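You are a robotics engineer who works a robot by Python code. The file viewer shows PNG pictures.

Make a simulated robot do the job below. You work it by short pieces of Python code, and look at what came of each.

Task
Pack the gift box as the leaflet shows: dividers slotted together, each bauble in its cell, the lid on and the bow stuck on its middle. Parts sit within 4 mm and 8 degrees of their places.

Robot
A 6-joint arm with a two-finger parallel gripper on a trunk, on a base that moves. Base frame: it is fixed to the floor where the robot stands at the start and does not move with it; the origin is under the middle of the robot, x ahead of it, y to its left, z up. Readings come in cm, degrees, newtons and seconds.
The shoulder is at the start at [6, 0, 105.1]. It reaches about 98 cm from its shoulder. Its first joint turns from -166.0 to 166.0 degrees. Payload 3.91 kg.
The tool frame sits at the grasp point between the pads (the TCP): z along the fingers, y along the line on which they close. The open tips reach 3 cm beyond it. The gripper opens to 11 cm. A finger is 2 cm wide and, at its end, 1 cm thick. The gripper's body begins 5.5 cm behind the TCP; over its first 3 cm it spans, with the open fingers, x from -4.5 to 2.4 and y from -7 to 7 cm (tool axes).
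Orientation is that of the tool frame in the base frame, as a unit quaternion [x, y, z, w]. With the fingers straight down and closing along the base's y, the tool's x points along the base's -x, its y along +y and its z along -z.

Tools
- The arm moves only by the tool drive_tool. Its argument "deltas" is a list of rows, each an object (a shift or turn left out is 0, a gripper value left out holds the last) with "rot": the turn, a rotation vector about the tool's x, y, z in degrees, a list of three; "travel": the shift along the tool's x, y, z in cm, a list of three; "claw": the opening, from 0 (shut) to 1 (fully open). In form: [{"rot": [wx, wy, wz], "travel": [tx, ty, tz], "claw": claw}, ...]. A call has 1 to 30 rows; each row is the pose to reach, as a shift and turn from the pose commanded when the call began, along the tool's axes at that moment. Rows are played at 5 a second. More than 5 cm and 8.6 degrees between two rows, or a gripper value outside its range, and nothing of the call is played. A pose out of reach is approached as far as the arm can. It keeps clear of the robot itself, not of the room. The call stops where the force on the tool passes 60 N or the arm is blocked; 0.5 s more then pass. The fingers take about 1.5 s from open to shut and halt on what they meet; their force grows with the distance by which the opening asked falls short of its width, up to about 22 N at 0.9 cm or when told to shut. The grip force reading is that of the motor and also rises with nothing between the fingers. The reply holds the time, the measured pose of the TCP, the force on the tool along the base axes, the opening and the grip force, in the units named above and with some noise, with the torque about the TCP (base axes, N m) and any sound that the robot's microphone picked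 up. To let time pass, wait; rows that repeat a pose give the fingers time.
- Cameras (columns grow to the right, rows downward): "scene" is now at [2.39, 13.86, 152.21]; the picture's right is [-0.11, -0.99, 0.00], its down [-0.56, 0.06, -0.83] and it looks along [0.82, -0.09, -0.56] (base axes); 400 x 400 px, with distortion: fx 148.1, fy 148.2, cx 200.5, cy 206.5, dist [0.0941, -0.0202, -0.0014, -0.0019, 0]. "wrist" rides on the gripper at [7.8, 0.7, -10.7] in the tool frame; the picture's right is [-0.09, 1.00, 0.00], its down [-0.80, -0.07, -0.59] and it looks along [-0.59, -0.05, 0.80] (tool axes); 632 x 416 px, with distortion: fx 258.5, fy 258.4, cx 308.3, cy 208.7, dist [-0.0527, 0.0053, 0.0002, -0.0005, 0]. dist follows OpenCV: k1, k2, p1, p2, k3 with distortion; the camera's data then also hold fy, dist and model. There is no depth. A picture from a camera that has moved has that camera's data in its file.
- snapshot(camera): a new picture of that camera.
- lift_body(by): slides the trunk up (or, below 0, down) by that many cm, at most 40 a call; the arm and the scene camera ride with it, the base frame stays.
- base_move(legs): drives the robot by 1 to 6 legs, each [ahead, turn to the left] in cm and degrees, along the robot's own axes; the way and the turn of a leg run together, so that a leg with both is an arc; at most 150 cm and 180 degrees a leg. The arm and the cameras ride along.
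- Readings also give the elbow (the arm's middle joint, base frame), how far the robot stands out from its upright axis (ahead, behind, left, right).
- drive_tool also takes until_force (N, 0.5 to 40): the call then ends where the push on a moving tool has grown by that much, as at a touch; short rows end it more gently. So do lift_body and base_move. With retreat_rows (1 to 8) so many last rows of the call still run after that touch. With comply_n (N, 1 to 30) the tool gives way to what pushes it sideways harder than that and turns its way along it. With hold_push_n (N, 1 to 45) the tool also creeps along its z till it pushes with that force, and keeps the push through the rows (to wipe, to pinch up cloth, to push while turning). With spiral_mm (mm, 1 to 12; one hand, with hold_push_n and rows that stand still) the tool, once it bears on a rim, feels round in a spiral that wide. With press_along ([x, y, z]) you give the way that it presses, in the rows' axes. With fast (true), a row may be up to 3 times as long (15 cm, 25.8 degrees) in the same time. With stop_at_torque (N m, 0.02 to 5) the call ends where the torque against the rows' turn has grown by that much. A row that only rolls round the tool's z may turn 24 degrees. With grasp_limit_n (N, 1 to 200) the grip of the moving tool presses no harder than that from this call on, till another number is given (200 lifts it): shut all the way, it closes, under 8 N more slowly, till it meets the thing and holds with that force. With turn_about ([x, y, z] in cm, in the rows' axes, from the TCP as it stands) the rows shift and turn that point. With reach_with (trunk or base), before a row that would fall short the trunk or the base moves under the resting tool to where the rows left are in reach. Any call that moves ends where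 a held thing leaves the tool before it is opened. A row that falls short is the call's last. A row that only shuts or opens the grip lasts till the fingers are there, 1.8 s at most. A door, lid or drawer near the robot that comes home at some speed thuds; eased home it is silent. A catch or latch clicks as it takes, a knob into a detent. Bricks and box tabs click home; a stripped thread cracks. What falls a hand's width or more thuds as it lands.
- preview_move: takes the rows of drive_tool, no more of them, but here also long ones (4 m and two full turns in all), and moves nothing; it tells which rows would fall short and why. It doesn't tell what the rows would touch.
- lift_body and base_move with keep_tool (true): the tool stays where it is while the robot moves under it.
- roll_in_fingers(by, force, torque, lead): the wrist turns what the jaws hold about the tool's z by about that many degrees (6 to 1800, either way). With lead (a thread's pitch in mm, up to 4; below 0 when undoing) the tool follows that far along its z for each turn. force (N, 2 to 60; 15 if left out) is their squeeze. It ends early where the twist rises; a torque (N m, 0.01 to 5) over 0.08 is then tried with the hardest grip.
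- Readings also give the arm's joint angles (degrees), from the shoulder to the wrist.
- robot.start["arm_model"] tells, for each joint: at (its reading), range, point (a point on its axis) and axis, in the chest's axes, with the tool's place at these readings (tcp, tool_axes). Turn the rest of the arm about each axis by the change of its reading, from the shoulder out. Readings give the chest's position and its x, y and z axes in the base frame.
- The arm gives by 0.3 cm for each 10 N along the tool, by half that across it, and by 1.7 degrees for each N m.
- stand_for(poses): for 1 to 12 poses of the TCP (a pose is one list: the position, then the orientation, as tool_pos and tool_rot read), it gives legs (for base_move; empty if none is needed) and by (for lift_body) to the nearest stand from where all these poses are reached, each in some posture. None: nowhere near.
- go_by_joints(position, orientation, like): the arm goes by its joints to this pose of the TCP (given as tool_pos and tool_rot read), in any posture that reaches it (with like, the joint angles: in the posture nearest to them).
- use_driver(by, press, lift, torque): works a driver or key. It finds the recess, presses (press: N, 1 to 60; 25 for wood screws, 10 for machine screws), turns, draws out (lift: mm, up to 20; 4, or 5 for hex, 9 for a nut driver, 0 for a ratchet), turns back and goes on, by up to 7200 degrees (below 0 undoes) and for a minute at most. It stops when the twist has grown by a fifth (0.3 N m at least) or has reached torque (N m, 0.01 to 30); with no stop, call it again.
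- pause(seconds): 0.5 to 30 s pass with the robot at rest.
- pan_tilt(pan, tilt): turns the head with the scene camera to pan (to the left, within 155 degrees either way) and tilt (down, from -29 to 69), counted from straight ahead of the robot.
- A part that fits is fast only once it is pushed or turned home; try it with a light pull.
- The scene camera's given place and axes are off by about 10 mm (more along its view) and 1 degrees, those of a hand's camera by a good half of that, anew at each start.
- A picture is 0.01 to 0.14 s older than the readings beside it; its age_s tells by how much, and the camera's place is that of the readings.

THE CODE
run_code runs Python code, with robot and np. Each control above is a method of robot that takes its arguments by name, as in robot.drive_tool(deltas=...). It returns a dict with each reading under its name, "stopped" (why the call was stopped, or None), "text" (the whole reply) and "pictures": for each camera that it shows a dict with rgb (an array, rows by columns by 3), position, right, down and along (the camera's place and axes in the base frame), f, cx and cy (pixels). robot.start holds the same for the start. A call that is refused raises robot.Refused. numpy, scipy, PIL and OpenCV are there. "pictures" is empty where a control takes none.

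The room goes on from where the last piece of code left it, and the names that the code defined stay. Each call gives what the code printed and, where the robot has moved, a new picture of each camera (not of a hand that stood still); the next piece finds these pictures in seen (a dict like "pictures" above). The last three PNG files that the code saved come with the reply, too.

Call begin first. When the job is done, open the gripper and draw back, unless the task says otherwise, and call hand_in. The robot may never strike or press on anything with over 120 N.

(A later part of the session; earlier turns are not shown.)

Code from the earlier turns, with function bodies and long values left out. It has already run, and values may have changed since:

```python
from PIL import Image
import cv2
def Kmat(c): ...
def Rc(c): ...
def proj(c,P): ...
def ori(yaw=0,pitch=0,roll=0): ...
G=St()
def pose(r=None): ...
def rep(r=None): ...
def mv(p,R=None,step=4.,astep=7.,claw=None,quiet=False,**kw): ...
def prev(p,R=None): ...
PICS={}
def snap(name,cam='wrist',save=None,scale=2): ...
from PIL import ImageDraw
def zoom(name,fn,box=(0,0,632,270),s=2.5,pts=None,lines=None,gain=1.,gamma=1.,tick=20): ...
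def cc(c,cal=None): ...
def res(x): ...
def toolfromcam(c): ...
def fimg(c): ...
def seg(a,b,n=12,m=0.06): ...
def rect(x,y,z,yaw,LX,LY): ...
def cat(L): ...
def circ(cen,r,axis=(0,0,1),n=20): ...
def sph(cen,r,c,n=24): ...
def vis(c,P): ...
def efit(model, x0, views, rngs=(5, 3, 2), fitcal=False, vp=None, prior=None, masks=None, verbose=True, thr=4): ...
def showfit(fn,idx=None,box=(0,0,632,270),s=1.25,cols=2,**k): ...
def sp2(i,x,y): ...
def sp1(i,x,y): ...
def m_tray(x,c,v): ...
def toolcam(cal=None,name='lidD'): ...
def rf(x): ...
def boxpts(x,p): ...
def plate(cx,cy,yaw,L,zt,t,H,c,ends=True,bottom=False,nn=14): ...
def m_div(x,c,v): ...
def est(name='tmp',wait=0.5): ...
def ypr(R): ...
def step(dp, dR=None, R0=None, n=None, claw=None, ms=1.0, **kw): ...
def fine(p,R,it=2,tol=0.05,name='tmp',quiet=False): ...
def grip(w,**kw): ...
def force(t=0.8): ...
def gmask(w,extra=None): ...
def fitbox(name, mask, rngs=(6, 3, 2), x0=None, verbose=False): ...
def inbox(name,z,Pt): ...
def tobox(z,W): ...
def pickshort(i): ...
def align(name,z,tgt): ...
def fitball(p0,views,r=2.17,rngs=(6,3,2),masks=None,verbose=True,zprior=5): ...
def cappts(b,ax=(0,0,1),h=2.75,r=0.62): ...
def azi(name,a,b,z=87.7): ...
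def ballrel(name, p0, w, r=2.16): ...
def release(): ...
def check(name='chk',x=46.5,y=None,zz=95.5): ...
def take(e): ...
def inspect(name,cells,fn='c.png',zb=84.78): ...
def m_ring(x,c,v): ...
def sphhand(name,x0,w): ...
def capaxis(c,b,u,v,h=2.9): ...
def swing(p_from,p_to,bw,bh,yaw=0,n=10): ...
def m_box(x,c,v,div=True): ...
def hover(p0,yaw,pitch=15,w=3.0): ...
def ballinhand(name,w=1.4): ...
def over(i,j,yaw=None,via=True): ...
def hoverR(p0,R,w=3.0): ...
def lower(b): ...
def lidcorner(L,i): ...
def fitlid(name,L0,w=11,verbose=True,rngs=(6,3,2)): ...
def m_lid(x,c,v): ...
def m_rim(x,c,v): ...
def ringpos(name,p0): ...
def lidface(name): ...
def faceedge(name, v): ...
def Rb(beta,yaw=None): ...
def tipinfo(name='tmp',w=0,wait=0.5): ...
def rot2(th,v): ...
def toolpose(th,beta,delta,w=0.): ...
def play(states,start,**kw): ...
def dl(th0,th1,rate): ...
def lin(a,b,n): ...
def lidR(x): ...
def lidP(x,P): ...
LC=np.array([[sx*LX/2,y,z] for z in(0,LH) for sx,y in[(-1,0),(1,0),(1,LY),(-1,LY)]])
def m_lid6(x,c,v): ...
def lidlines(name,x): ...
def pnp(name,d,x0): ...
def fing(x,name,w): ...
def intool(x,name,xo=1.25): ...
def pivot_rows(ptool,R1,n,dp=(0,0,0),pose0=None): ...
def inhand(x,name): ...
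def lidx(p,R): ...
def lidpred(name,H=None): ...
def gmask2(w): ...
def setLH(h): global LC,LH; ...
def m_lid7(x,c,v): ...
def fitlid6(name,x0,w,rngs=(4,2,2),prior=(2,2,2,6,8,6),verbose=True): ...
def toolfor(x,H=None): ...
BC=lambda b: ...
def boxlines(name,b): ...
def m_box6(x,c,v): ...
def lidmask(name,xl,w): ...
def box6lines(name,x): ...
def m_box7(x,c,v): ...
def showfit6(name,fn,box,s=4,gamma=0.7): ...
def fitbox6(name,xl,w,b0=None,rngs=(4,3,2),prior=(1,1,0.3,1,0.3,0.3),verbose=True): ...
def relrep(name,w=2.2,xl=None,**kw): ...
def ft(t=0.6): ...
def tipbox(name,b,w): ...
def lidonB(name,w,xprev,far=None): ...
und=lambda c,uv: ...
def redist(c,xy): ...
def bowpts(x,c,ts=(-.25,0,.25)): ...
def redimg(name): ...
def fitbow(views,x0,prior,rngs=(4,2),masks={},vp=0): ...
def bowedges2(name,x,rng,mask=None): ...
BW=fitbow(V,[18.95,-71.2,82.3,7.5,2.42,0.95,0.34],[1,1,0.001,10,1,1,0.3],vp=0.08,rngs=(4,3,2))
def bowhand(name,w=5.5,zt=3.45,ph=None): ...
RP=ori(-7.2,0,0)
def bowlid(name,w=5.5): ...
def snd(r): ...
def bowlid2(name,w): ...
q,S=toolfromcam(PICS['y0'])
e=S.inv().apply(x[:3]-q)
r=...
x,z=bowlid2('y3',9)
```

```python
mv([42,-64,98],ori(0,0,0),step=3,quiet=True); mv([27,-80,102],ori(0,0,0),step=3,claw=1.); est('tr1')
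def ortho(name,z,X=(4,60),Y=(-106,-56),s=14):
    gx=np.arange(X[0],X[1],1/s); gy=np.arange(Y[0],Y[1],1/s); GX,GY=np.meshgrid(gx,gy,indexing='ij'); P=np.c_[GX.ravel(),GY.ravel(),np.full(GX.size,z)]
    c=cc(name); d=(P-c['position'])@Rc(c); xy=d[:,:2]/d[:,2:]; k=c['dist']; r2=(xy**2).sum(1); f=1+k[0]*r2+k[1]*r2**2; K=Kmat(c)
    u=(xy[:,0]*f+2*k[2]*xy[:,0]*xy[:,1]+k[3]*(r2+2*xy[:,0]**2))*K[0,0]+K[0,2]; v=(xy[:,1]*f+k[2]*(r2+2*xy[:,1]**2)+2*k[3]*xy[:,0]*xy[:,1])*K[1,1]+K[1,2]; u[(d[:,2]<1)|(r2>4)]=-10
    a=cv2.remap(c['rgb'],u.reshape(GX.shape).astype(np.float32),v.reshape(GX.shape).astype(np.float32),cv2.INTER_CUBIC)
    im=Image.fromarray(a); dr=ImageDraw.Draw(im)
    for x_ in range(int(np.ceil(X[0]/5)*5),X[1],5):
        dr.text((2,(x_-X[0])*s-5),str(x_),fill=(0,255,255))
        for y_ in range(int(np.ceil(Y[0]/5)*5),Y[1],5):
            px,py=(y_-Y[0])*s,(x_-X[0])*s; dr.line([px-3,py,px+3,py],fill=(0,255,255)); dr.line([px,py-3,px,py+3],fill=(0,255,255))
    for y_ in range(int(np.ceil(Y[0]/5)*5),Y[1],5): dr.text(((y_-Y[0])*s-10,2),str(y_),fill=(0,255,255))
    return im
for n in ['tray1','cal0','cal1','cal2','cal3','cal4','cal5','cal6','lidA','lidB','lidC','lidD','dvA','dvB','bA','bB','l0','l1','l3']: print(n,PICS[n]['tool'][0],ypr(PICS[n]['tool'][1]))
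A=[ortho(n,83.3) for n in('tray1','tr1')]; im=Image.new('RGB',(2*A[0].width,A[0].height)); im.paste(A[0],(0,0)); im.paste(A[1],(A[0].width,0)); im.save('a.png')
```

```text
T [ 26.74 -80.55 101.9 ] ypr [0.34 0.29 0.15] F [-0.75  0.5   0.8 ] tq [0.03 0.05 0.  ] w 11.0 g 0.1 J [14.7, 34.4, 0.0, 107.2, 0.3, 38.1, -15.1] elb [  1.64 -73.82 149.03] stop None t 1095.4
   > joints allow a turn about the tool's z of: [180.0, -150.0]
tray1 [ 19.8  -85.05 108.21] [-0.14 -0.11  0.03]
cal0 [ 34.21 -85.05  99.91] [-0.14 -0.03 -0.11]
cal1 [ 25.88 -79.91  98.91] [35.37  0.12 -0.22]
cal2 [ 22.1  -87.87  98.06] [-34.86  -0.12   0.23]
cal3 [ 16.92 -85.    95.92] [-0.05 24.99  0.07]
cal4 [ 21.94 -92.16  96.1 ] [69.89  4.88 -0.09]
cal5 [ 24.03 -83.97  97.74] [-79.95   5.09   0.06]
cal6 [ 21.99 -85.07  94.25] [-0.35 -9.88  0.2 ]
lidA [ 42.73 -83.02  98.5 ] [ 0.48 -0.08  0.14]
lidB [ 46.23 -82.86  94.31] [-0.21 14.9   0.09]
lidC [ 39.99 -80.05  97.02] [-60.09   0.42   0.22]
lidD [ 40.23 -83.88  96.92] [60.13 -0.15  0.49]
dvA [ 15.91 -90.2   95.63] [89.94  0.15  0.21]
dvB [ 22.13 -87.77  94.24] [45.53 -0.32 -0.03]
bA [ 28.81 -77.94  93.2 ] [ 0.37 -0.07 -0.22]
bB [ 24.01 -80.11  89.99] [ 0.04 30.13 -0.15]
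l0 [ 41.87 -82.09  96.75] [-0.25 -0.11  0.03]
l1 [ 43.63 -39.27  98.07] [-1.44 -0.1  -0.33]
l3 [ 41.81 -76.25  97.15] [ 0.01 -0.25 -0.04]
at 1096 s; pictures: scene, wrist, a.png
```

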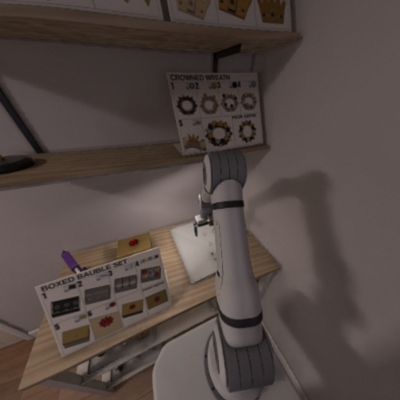

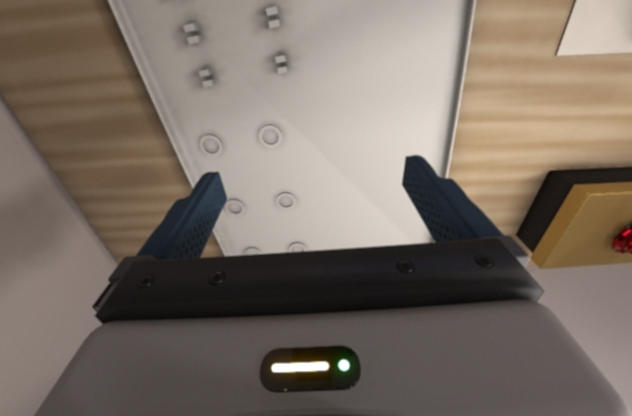

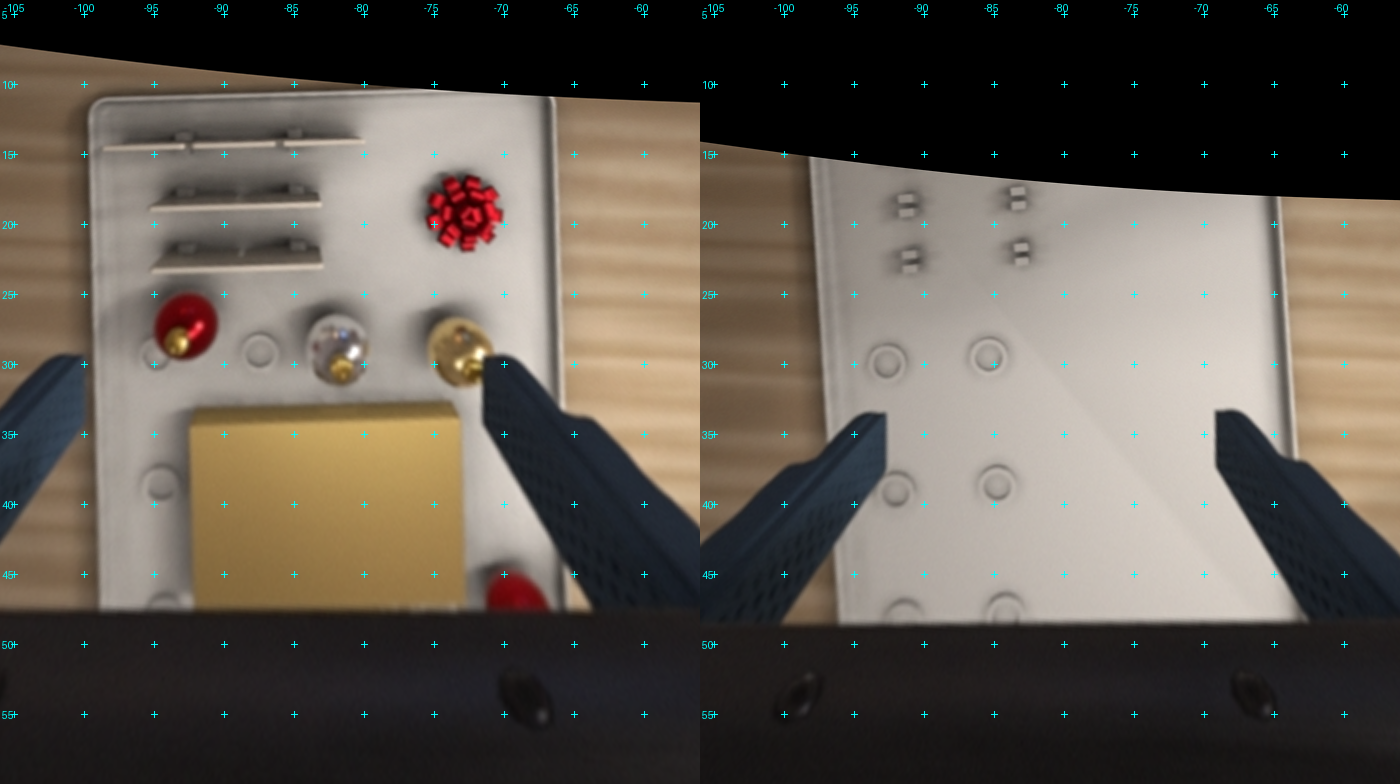

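```python
R_=ori(2,0,0)
mv([36,-64,95],R_,step=3,quiet=True,claw=0.); fine([36,-60.9,88],R_,it=1); mv([36,-60.9,85.9],R_,step=0.4,until_force=4); snap('tr2')
r=step([0,-3.55,0],ms=0.15,until_force=12); rep()
step([0,1.0,0],ms=0.3); step([0,0,6],ms=1); mv([27,-80,102],ori(0,0,0),step=3,claw=1.); est('tr3')
A=[ortho(n,83.3) for n in('tray1','tr3')]; im=Image.new('RGB',(2*A[0].width,A[0].height)); im.paste(A[0],(0,0)); im.paste(A[1],(A[0].width,0)); im.save('a.png')
```

```text
fine err [ 0.1  -0.05  0.16] [ 0.13  0.06 -0.14]
T [ 36.1  -61.08  85.92] ypr [2.04 0.14 0.44] F [-0.89  0.47  1.4 ] tq [ 0.04 -0.01 -0.03] w 0.02 g 1.6 J [-6.0, 59.1, 0.0, 87.8, 0.6, 33.0, 3.5] elb [ 12.9  -63.99 135.3 ] stop None t 1103.2
   > joints allow a turn about the tool's z of: [160.0, -170.0]
T [ 36.1  -64.44  86.09] ypr [2.15 0.28 0.51] F [-0.28  4.63  1.4 ] tq [0.14 0.04 0.01] w 0.02 g 2.3 J [-2.7, 58.8, 0.0, 88.5, 1.0, 32.6, -0.2] elb [ 12.81 -65.7  135.93] stop None t 1108.4
   > joints allow a turn about the tool's z of: [170.0, -170.0]
T [ 27.04 -79.93 102.11] ypr [ 0.01  0.23 -0.43] F [-0.72 -0.72 -0.4 ] tq [-0.01  0.04  0.03] w 11.0 g 0.0 J [13.8, 34.1, 0.0, 107.2, -0.5, 38.4, -13.1] elb [  1.27 -73.9  149.36] stop None t 1113.1
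   > joints allow a turn about the tool's z of: [180.0, -160.0]
at 1114 s; pictures: scene, wrist, a.png
```

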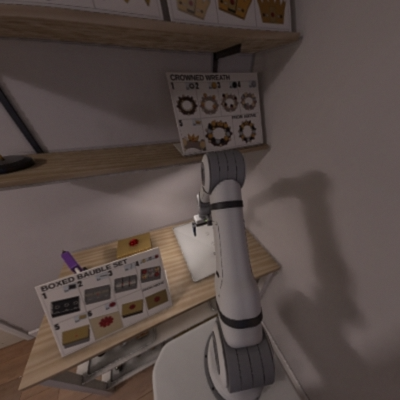

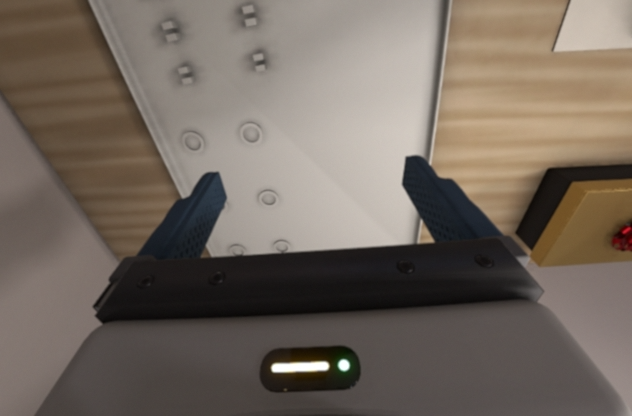

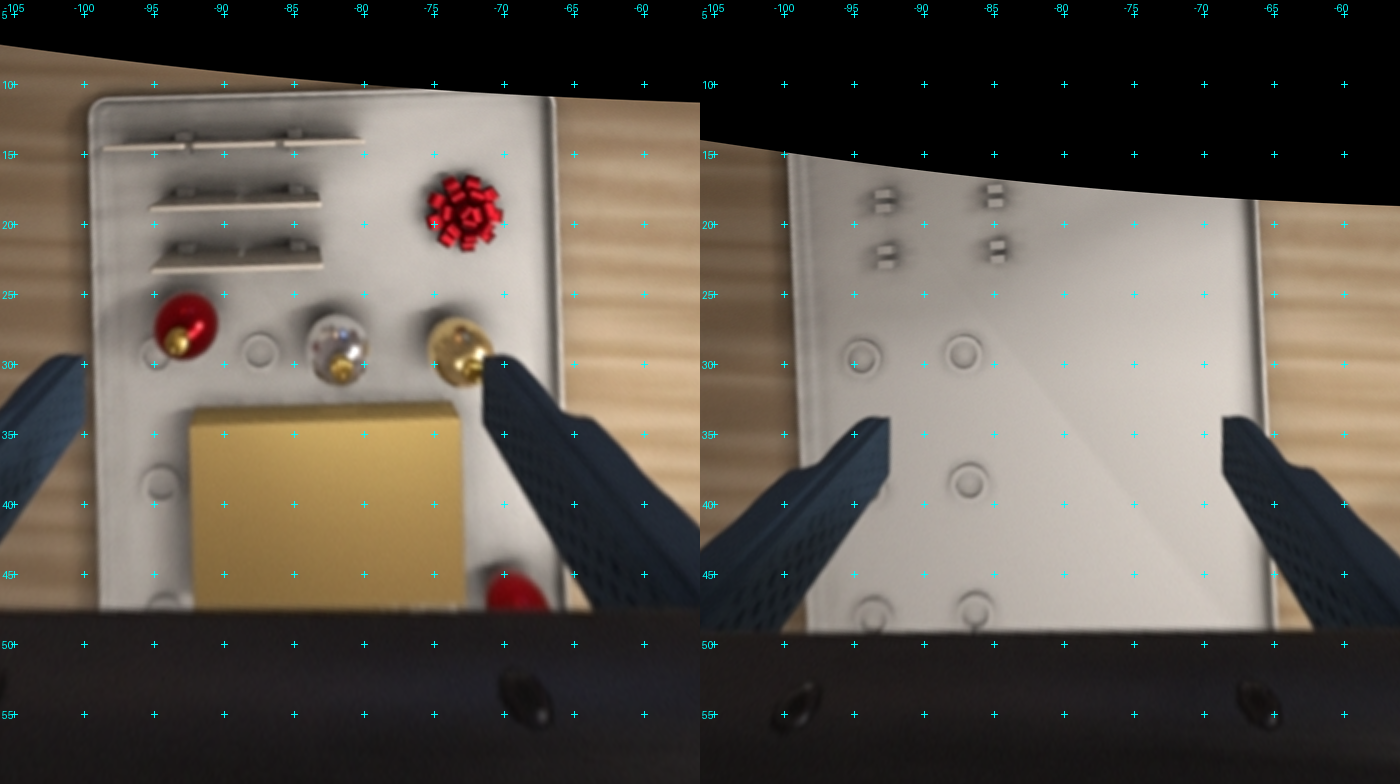

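```python
for n in ['boxA','boxB','boxC','boxD','boxE']: print(n,PICS[n]['tool'][0],ypr(PICS[n]['tool'][1]))
A=[ortho(n,88.39,X=(28,58),Y=(-55,-10),s=11) for n in('boxA','boxB','boxC','boxD','boxE','y3')]; W,Hh=A[0].size; im=Image.new('RGB',(3*W,2*Hh))
for i,a in enumerate(A): im.paste(a,((i%3)*W,(i//3)*Hh))
im.save('a.png')
st=robot.start['pictures']; print(st.keys())
Image.fromarray(st['scene']['rgb']).resize((1000,1000),Image.BICUBIC).save('b.png')
```

```text
boxA [ 41.78 -33.04  97.96] [ 0.12  0.22 -0.07]
boxB [ 46.98 -32.    93.68] [ 0.12 -0.1  -0.33]
boxC [ 45.19 -32.02  95.13] [45.12  0.31  0.19]
boxD [ 44.96 -32.85  95.11] [89.84 -0.16  0.3 ]
boxE [ 44.05 -40.18  97.02] [89.84  0.01 -0.26]
dict_keys(['scene', 'wrist'])
at 1114 s; pictures: a.png, b.png
```

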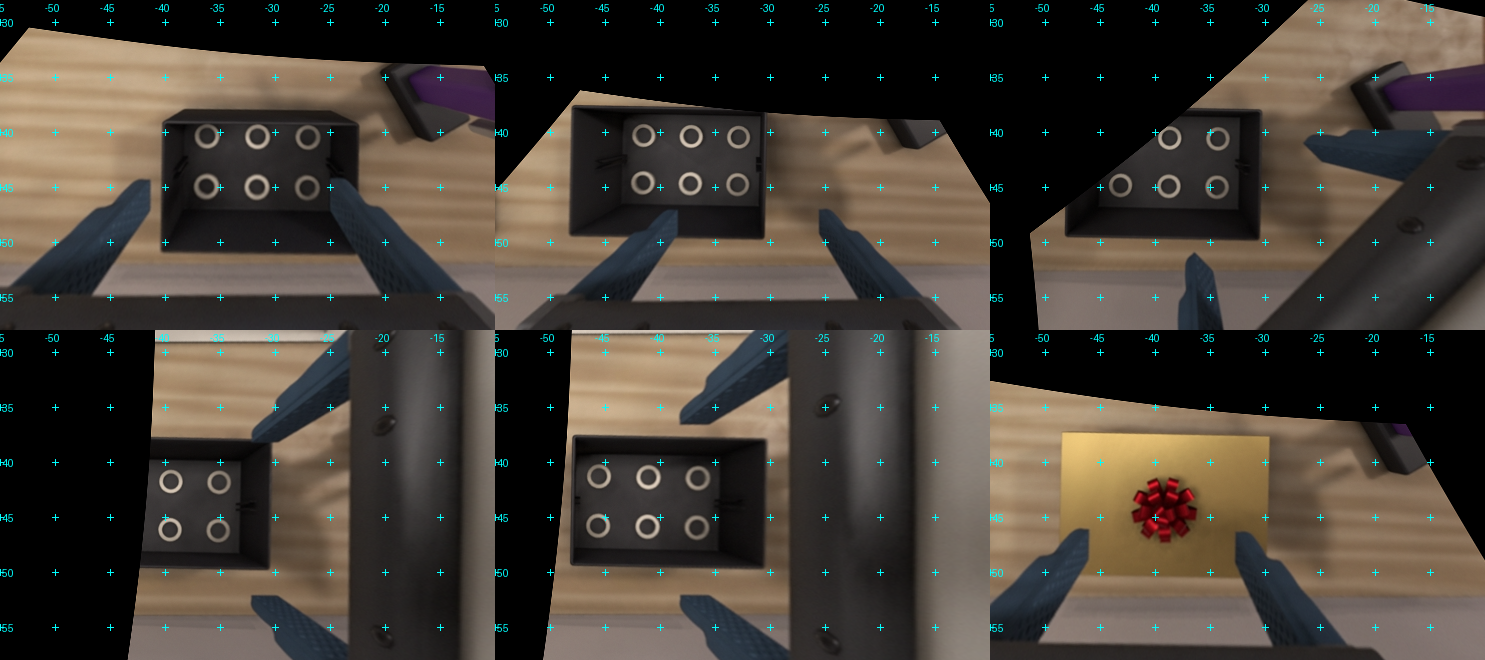

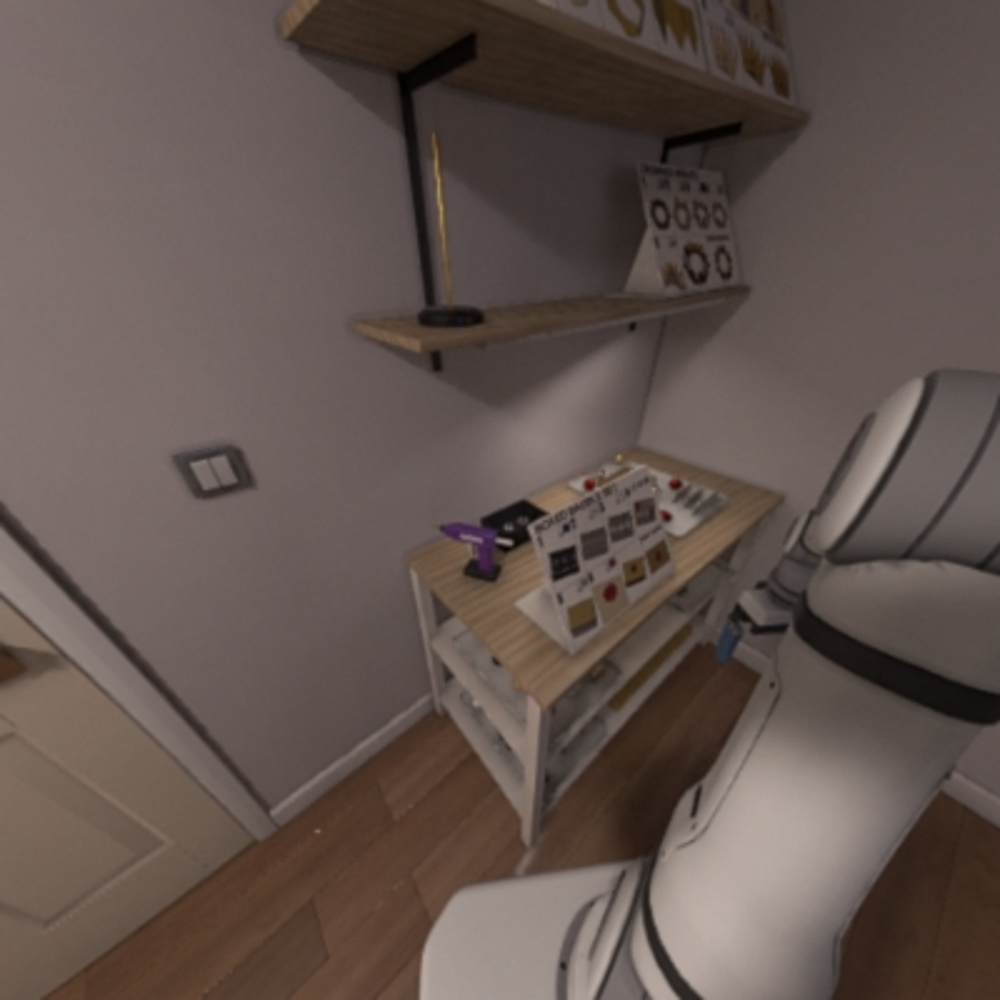

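```python
RQ=ori(-1.2,0,45)
mv([42,-66,96],ori(0,0,15),step=3,quiet=True,claw=0.); prev([43.55,-53,86],RQ)
mv([43.55,-55,91],RQ,step=2,astep=5,quiet=True); mv([43.5,-53,86.2],RQ,step=0.8,until_force=4); fine([43.55,-52,86.1],RQ,it=1,name='z0')
zoom('z0','a.png',box=(120,0,500,270),s=3,gamma=0.7)
```

```text
every row is in reach
T [ 43.41 -52.84  86.27] ypr [-1.11  0.15 45.02] F [-0.11  0.92 -0.2 ] tq [-0.04  0.03  0.02] w 1.11 g 0.3 J [0.0, 73.0, 0.0, 66.2, 57.6, 56.8, -38.8] elb [ 15.97 -67.33 126.39] stop None t 1120.3
   > joints allow a turn about the tool's z of: [210.0, -130.0]
fine err [-0.13  0.12  0.07] [ 0.07 -0.01 -0.05]
at 1122 s; pictures: scene, wrist, a.png
```

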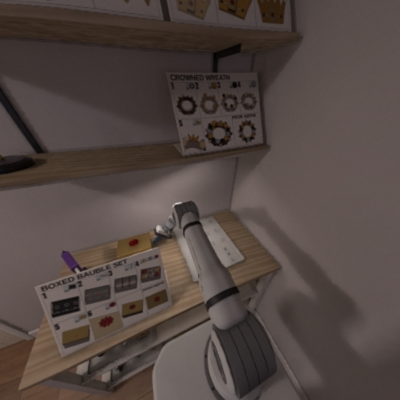

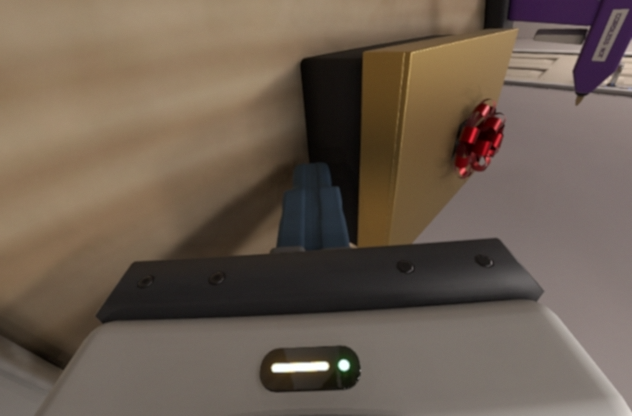

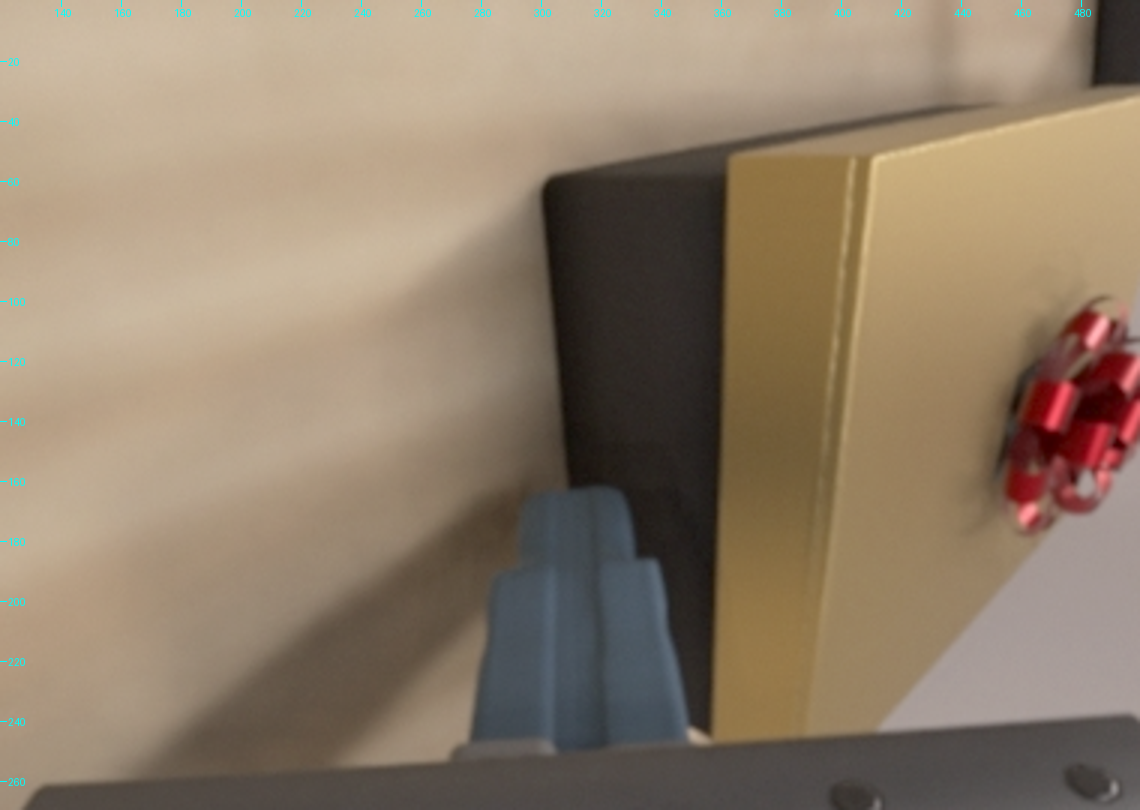

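```python
r=step([0.05,2.6,0],n=26,until_force=6); rep(); print(snd(r))
if not r['stopped']:
    r=step([0.05,2.5,0],n=25,until_force=6); rep(); print(snd(r))
step([0,-2.5,0.3],ms=0.4); est('z1'); rep()
xl=fitlid6('z1',[43.7,-44.3,86.46,-1.2,0,0],0,rngs=(10,6,3,2)); b=fitbox6('z1',xl,0,b0=np.r_[xl[0],xl[1]+0.48,88.35,xl[3],0,0],rngs=(5,3,2))
print(lidR(b).inv().apply(lidP(xl,LC[:4])-b[:3])); print('box centre',lidP(b,[0,8.87,0]))
zoom('z1','a.png',box=(220,0,540,270),s=3.5,gamma=0.7,pts=np.r_[box6lines('z1',b),lidlines('z1',xl)])
```

```text
T [ 43.71 -49.55  86.22] ypr [-1.15 -0.03 44.96] F [-1.38 -2.08  1.2 ] tq [0.02 0.05 0.07] w 0.0 g 3.5 J [-2.9, 73.5, 0.0, 64.9, 58.6, 55.7, -36.7] elb [ 16.16 -65.28 125.76] stop None t 1127.7
   > joints allow a turn about the tool's z of: [210.0, -130.0]
[]
T [ 43.71 -47.19  86.21] ypr [-1.15 -0.03 44.96] F [-0.66 -3.16  3.5 ] tq [0.03 0.01 0.06] w 0.0 g 4.1 J [-4.9, 73.7, 0.0, 64.4, 59.4, 54.7, -35.6] elb [ 16.13 -63.89 125.86] stop None t 1132.8
   > joints allow a turn about the tool's z of: [200.0, -130.0]
[]
T [ 43.83 -49.54  86.34] ypr [-1.15 -0.03 44.96] F [-0.19 -0.11  0.5 ] tq [-0.01 -0.01  0.02] w 0.0 g 3.8 J [-2.9, 73.2, 0.0, 65.1, 58.6, 55.7, -36.7] elb [ 16.22 -65.51 126.11] stop None t 1135.2
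   > mean force: [0.13, -0.01, 0.0]
n 179 median px 0.1 x [ 43.87 -44.82  86.43  -1.11   0.19  -0.05] sd [0.01 0.03 0.02 0.06 0.05 0.07]
n 26 median px 0.1 x [ 43.77 -44.22  88.36  -1.45   0.01  -0.12   0.     0.1 ] sd [0.04 0.29 0.29 0.26 0.3  0.22 0.03 0.05]
[[-6.29 -0.63 -1.92]
 [ 6.53 -0.56 -1.93]
 [ 6.42 18.14 -1.99]
 [-6.4  18.07 -1.98]]
box centre [ 43.99 -35.35  88.36]
at 1135 s; pictures: scene, wrist, a.png
```

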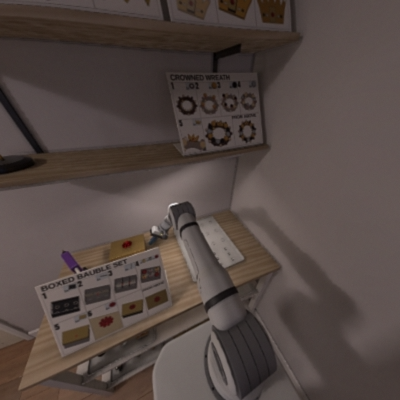

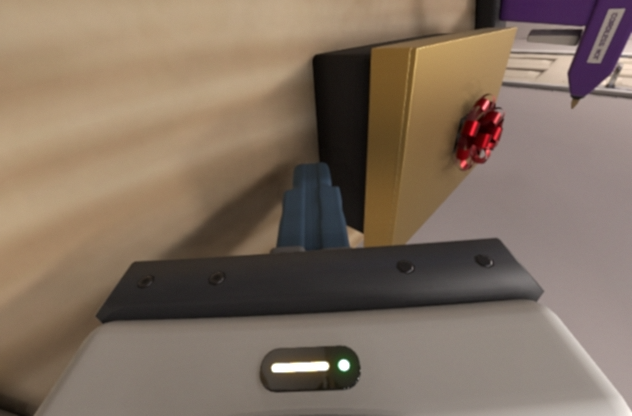

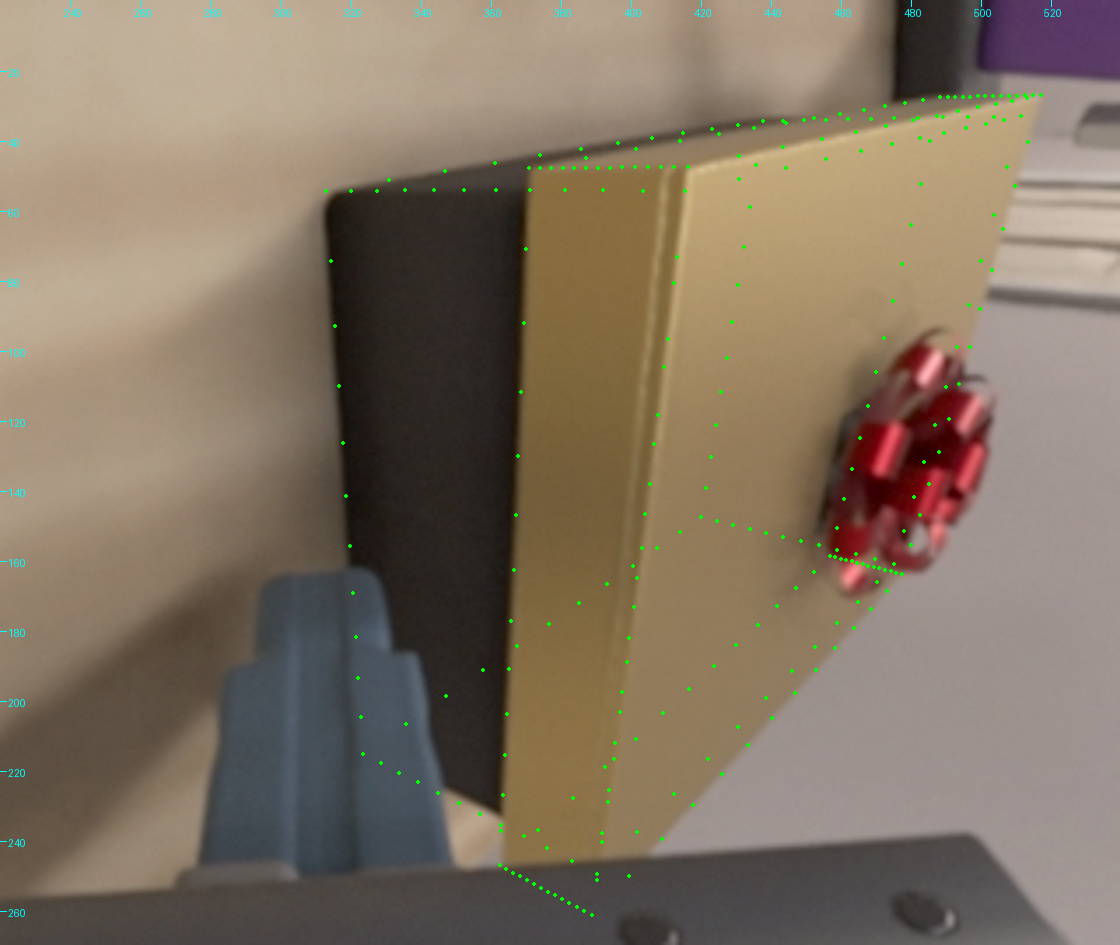

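```python
step([0,-3,7],ms=1); mv([42,-58,97],ori(0,0,10),step=2,astep=6,quiet=True); mv([42,-44,99],ori(0,0,0),step=2.5,quiet=True,claw=1.); grip(11); est('fin')
name='fin'; c=cc(name); ex=np.array([[44.05+3.1*np.cos(a),-35.45+3.1*np.sin(a),z] for a in np.arange(0,6.3,.4) for z in(88.7,91.5)])
mk=gmask2(11); k=np.ones_like(mk); cv2.fillConvexPoly(k,cv2.convexHull(proj(c,ex).astype(np.int32)),0)
z=efit(lambda x,c,v:m_lid(np.r_[x[0],x[1],88.68+x[3],x[2],12.82,18.70,2.24],c,v),np.r_[44.1,-35.45,-1.1,0],[name],rngs=(6,3,2),masks={name:mk&cv2.erode(k,np.ones((5,5),np.uint8))},prior=np.array([3,3,10,0.3]))
x=fitbow([name],np.r_[z[0],z[1],88.68+z[3],2.8,BW[4:]],[1,1,0.001,5,.001,.001,.001],masks={name:mk}); print('bow - lid',x[:2]-z[:2],'turn',x[3]-z[2])
zoom('fin','a.png',box=(220,0,632,270),s=3)
mv([41,-66,99],ori(0,0,0),step=3,quiet=True); mv([20,-76,104],ori(0,0,0),step=3); print(force(1.0))
```

```text
n 120 median px 0.1 x [ 44.14 -35.57  -0.96  -0.02] sd [0.01 0.01 0.07 0.02]
bow [ 43.88 -35.42  88.66   2.51   2.5    0.87   0.28] n 18 med 0.06 sd [0.02 0.02 0.   2.76 0.   0.   0.  ]
bow - lid [-0.26  0.15] turn 3.4635540884639027
T [ 20.16 -76.   104.39] ypr [-0.25 -0.03 -0.11] F [ 0.44  0.67 -0.9 ] tq [-0.03  0.03 -0.01] w 10.99 g 0.0 J [11.1, 24.3, 0.0, 120.9, -0.1, 34.8, -10.6] elb [ -3.62 -71.24 153.19] stop None t 1145.5
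   > joints allow a turn about the tool's z of: [180.0, -160.0]
[-0.12  0.08 -0.04]
at 1146 s; pictures: scene, wrist, a.png
```

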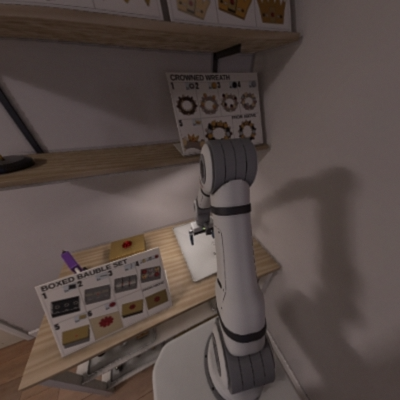

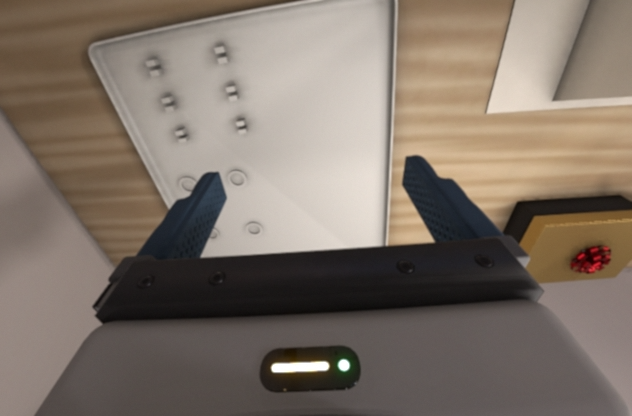

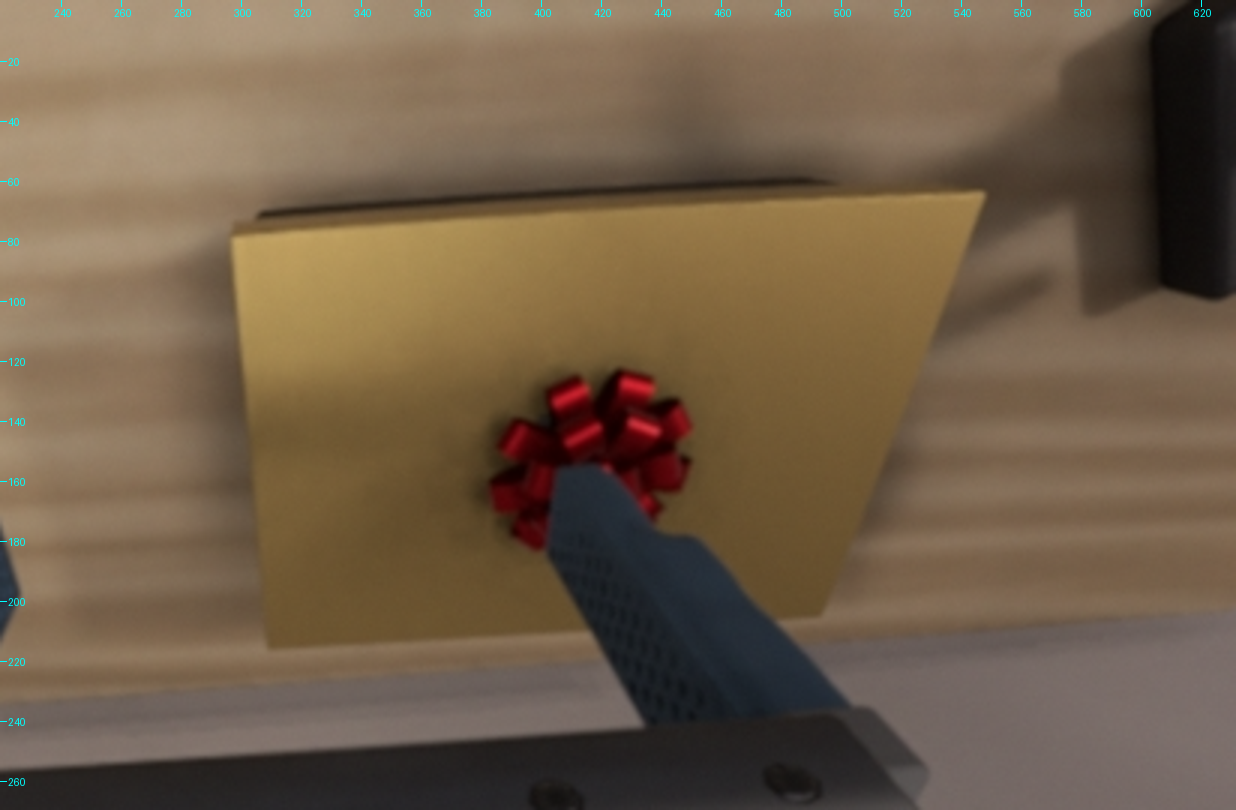

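```python
def bowlid3(name,w,c0=(44.05,-35.45)):
    c=cc(name); ex=np.array([[c0[0]+3.1*np.cos(a),c0[1]+3.1*np.sin(a),z] for a in np.arange(0,6.3,.4) for z in(88.7,91.5)])
    mk=gmask2(w); k=np.ones_like(mk); cv2.fillConvexPoly(k,cv2.convexHull(proj(c,ex).astype(np.int32)),0)
    z=efit(lambda x,c,v:m_lid(np.r_[x[0],x[1],88.68+x[3],x[2],12.82,18.70,2.24],c,v),np.r_[c0,-1.1,0],[name],rngs=(6,3,2),masks={name:mk&cv2.erode(k,np.ones((5,5),np.uint8))},prior=np.array([3,3,10,0.3]))
    x=fitbow([name],np.r_[z[0],z[1],88.68+z[3],2.8,BW[4:]],[1,1,0.001,5,.001,.001,.001],masks={name:mk}); print(name,'bow - lid',x[:2]-z[:2],'turn',x[3]-z[2])
    return np.r_[proj(c,m_lid(np.r_[z[0],z[1],88.68+z[3],z[2],12.82,18.70,2.24],c,name)[0]),proj(c,bowpts(x,c)[0])]
zoom('fin','c.png',box=(280,30,570,240),s=4,pts=bowlid3('fin',11))
mv([30,-72,100],ori(0,0,0),step=3,quiet=True); mv([42,-63,98.5],ori(0,0,0),step=3,quiet=True); mv([43.8,-35.5,98],ori(-1,0,0),step=3); est('fin2')
zoom('fin2','a.png',box=(140,0,480,250),s=3.5,pts=bowlid3('fin2',11))
mv([43.8,-37,98],ori(89,0,0),astep=8); est('fin3')
zoom('fin3','b.png',box=(140,0,480,260),s=3.5,pts=bowlid3('fin3',11))
```

```text
n 120 median px 0.1 x [ 44.14 -35.57  -0.96  -0.02] sd [0.01 0.01 0.07 0.02]
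bow [ 43.88 -35.42  88.66   2.51   2.5    0.87   0.28] n 18 med 0.06 sd [0.02 0.02 0.   2.76 0.   0.   0.  ]
fin bow - lid [-0.26  0.15] turn 3.463578958313908
T [ 43.53 -35.35  97.9 ] ypr [-0.72  0.11 -0.03] F [-0.55 -0.11  0.6 ] tq [-0.02 -0.02 -0.03] w 10.99 g 0.1 J [-25.6, 68.7, 0.0, 44.1, -0.2, 67.1, 26.6] elb [ 11.57 -50.64 129.15] stop None t 1151.7
   > joints allow a turn about the tool's z of: [140.0, -200.0]
n 131 median px 0.3 x [ 44.05 -35.54  -1.04  -0.08] sd [0.01 0.01 0.07 0.02]
bow [ 43.95 -35.5   88.6    2.44   2.5    0.87   0.28] n 24 med 0.12 sd [0.02 0.01 0.   2.51 0.   0.   0.  ]
fin2 bow - lid [-0.1   0.04] turn 3.4773319297686074
T [ 43.9  -37.1   98.09] ypr [88.76 -0.16  0.05] F [-0.08 -0.31  0.2 ] tq [ 0.01  0.01 -0.04] w 10.99 g 0.1 J [-24.2, 67.6, 0.0, 46.1, -0.1, 66.3, -64.3] elb [ 11.57 -51.93 130.12] stop None t 1155.0
   > joints allow a turn about the tool's z of: [230.0, -100.0]
n 160 median px 0.19 x [ 44.   -35.28  -1.01   0.02] sd [0.01 0.01 0.06 0.01]
bow [ 43.99 -35.17  88.7    2.62   2.5    0.87   0.28] n 21 med 0.11 sd [0.01 0.02 0.   2.65 0.   0.   0.  ]
fin3 bow - lid [-0.01  0.11] turn 3.622098352831165
at 1155 s; pictures: scene, wrist, c.png, a.png, b.png
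```

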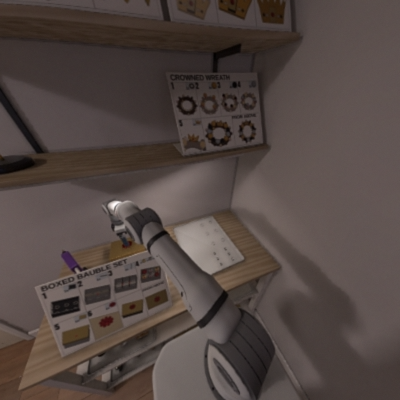

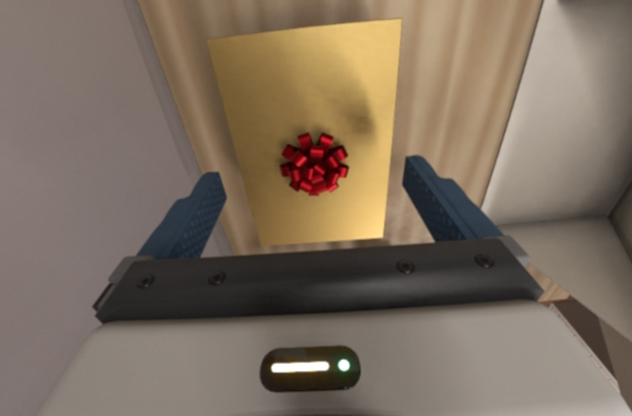

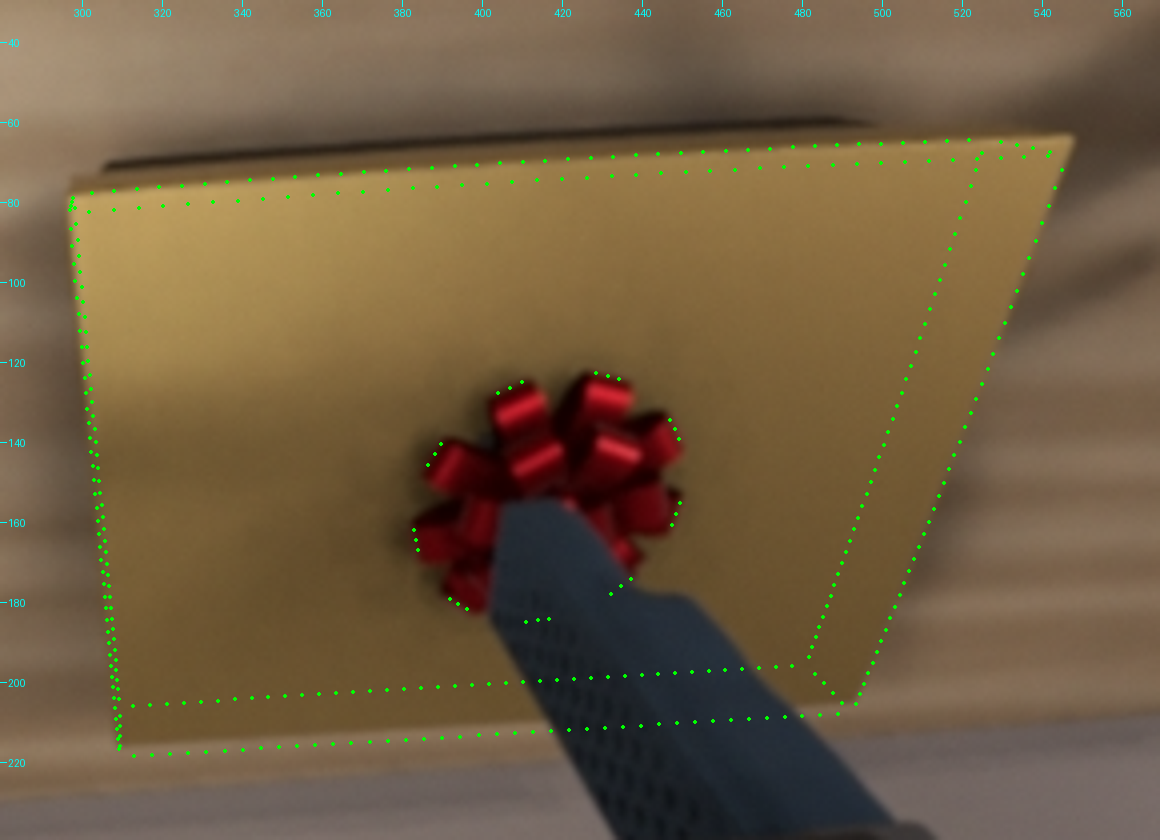

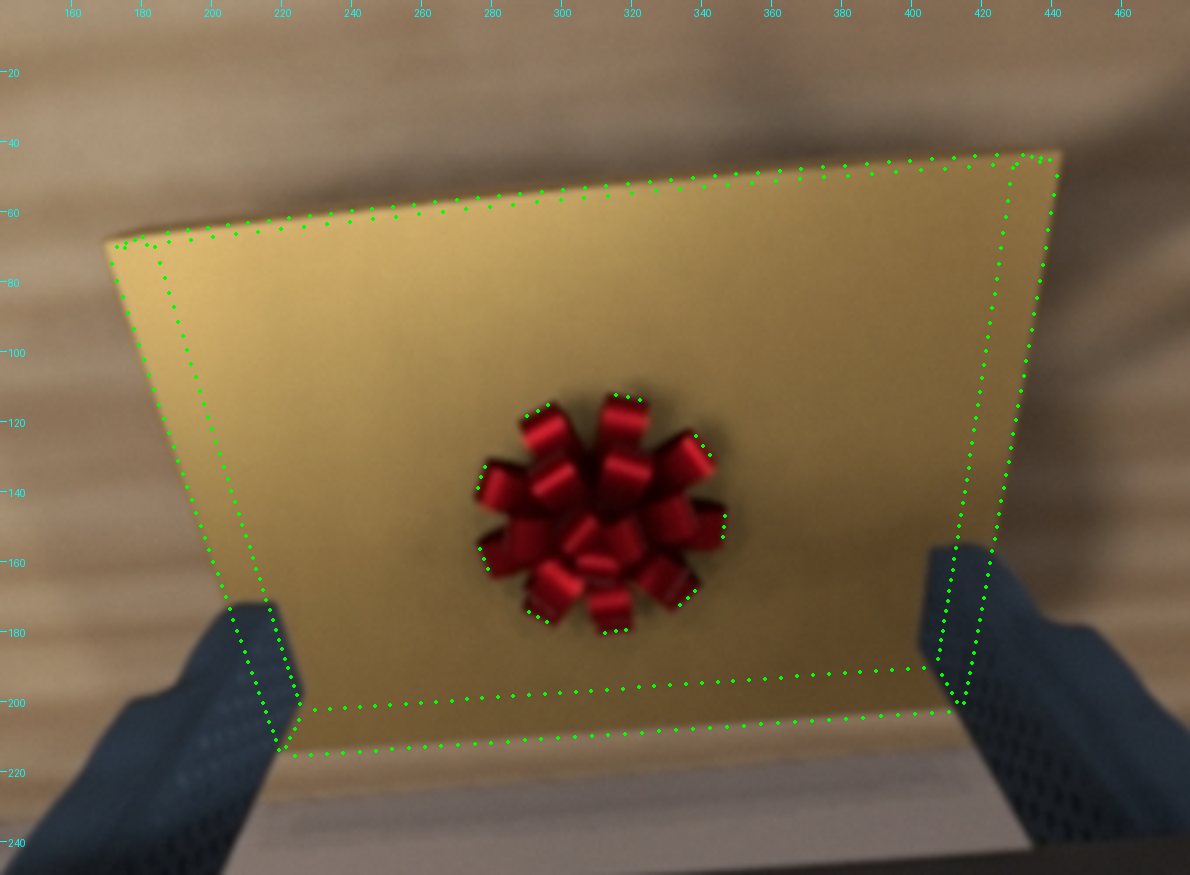

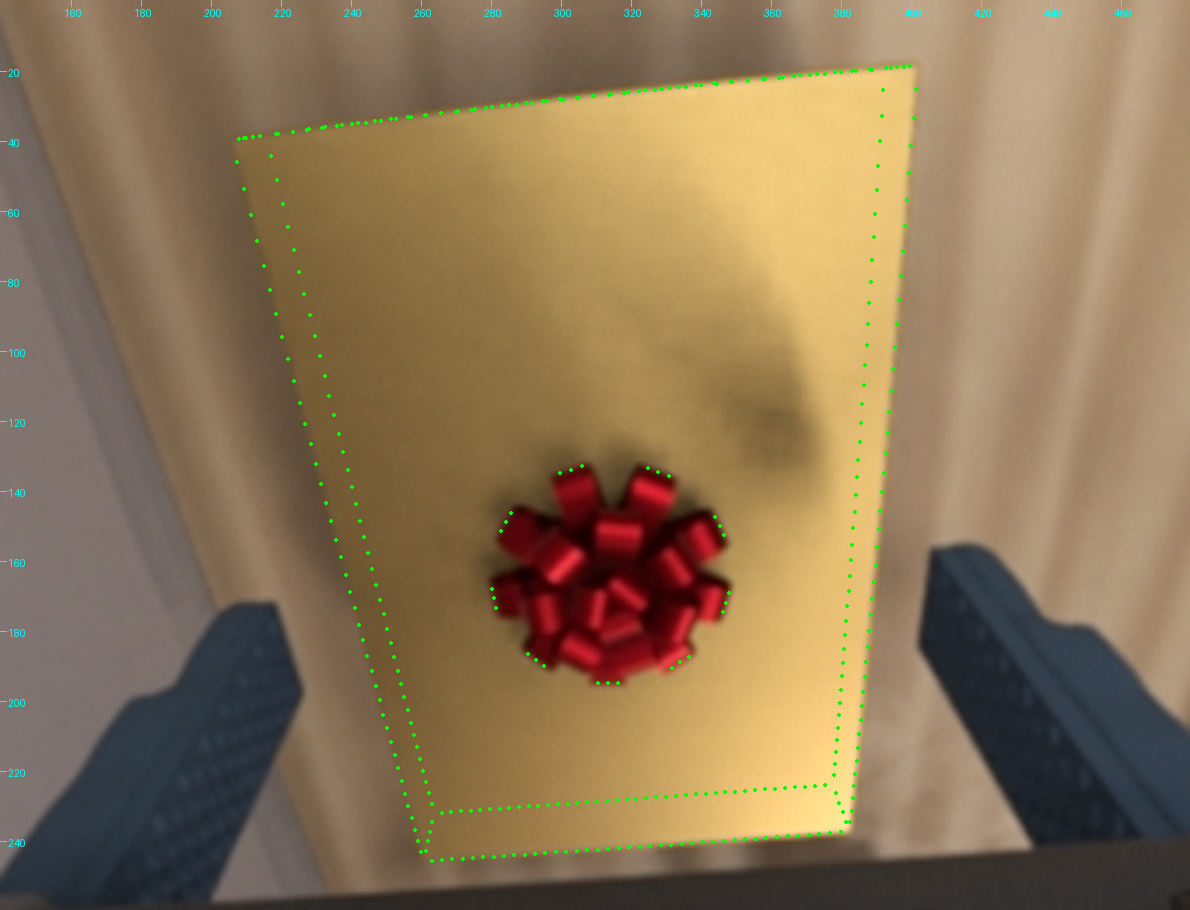

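```python
mv([43.5,-38,98.5],ori(0,0,0),astep=8,quiet=True); mv([41,-66,99],ori(0,0,0),step=3,quiet=True); mv([20,-76,104],ori(0,0,0),step=3); print(force(1.0))
snap('end','scene'); zoom('end','a.png',box=(20,180,290,400),s=4)
```

```text
T [ 19.97 -75.8  103.89] ypr [-0.14  0.08 -0.14] F [0.19 0.47 0.  ] tq [-0.01 -0.01 -0.01] w 10.99 g 0.1 J [10.8, 24.6, 0.0, 121.2, -0.2, 34.1, -10.3] elb [ -3.23 -71.47 152.68] stop None t 1162.8
   > joints allow a turn about the tool's z of: [180.0, -160.0]
[-0.15  0.15 -0.22]
at 1164 s; pictures: scene, wrist, a.png
```

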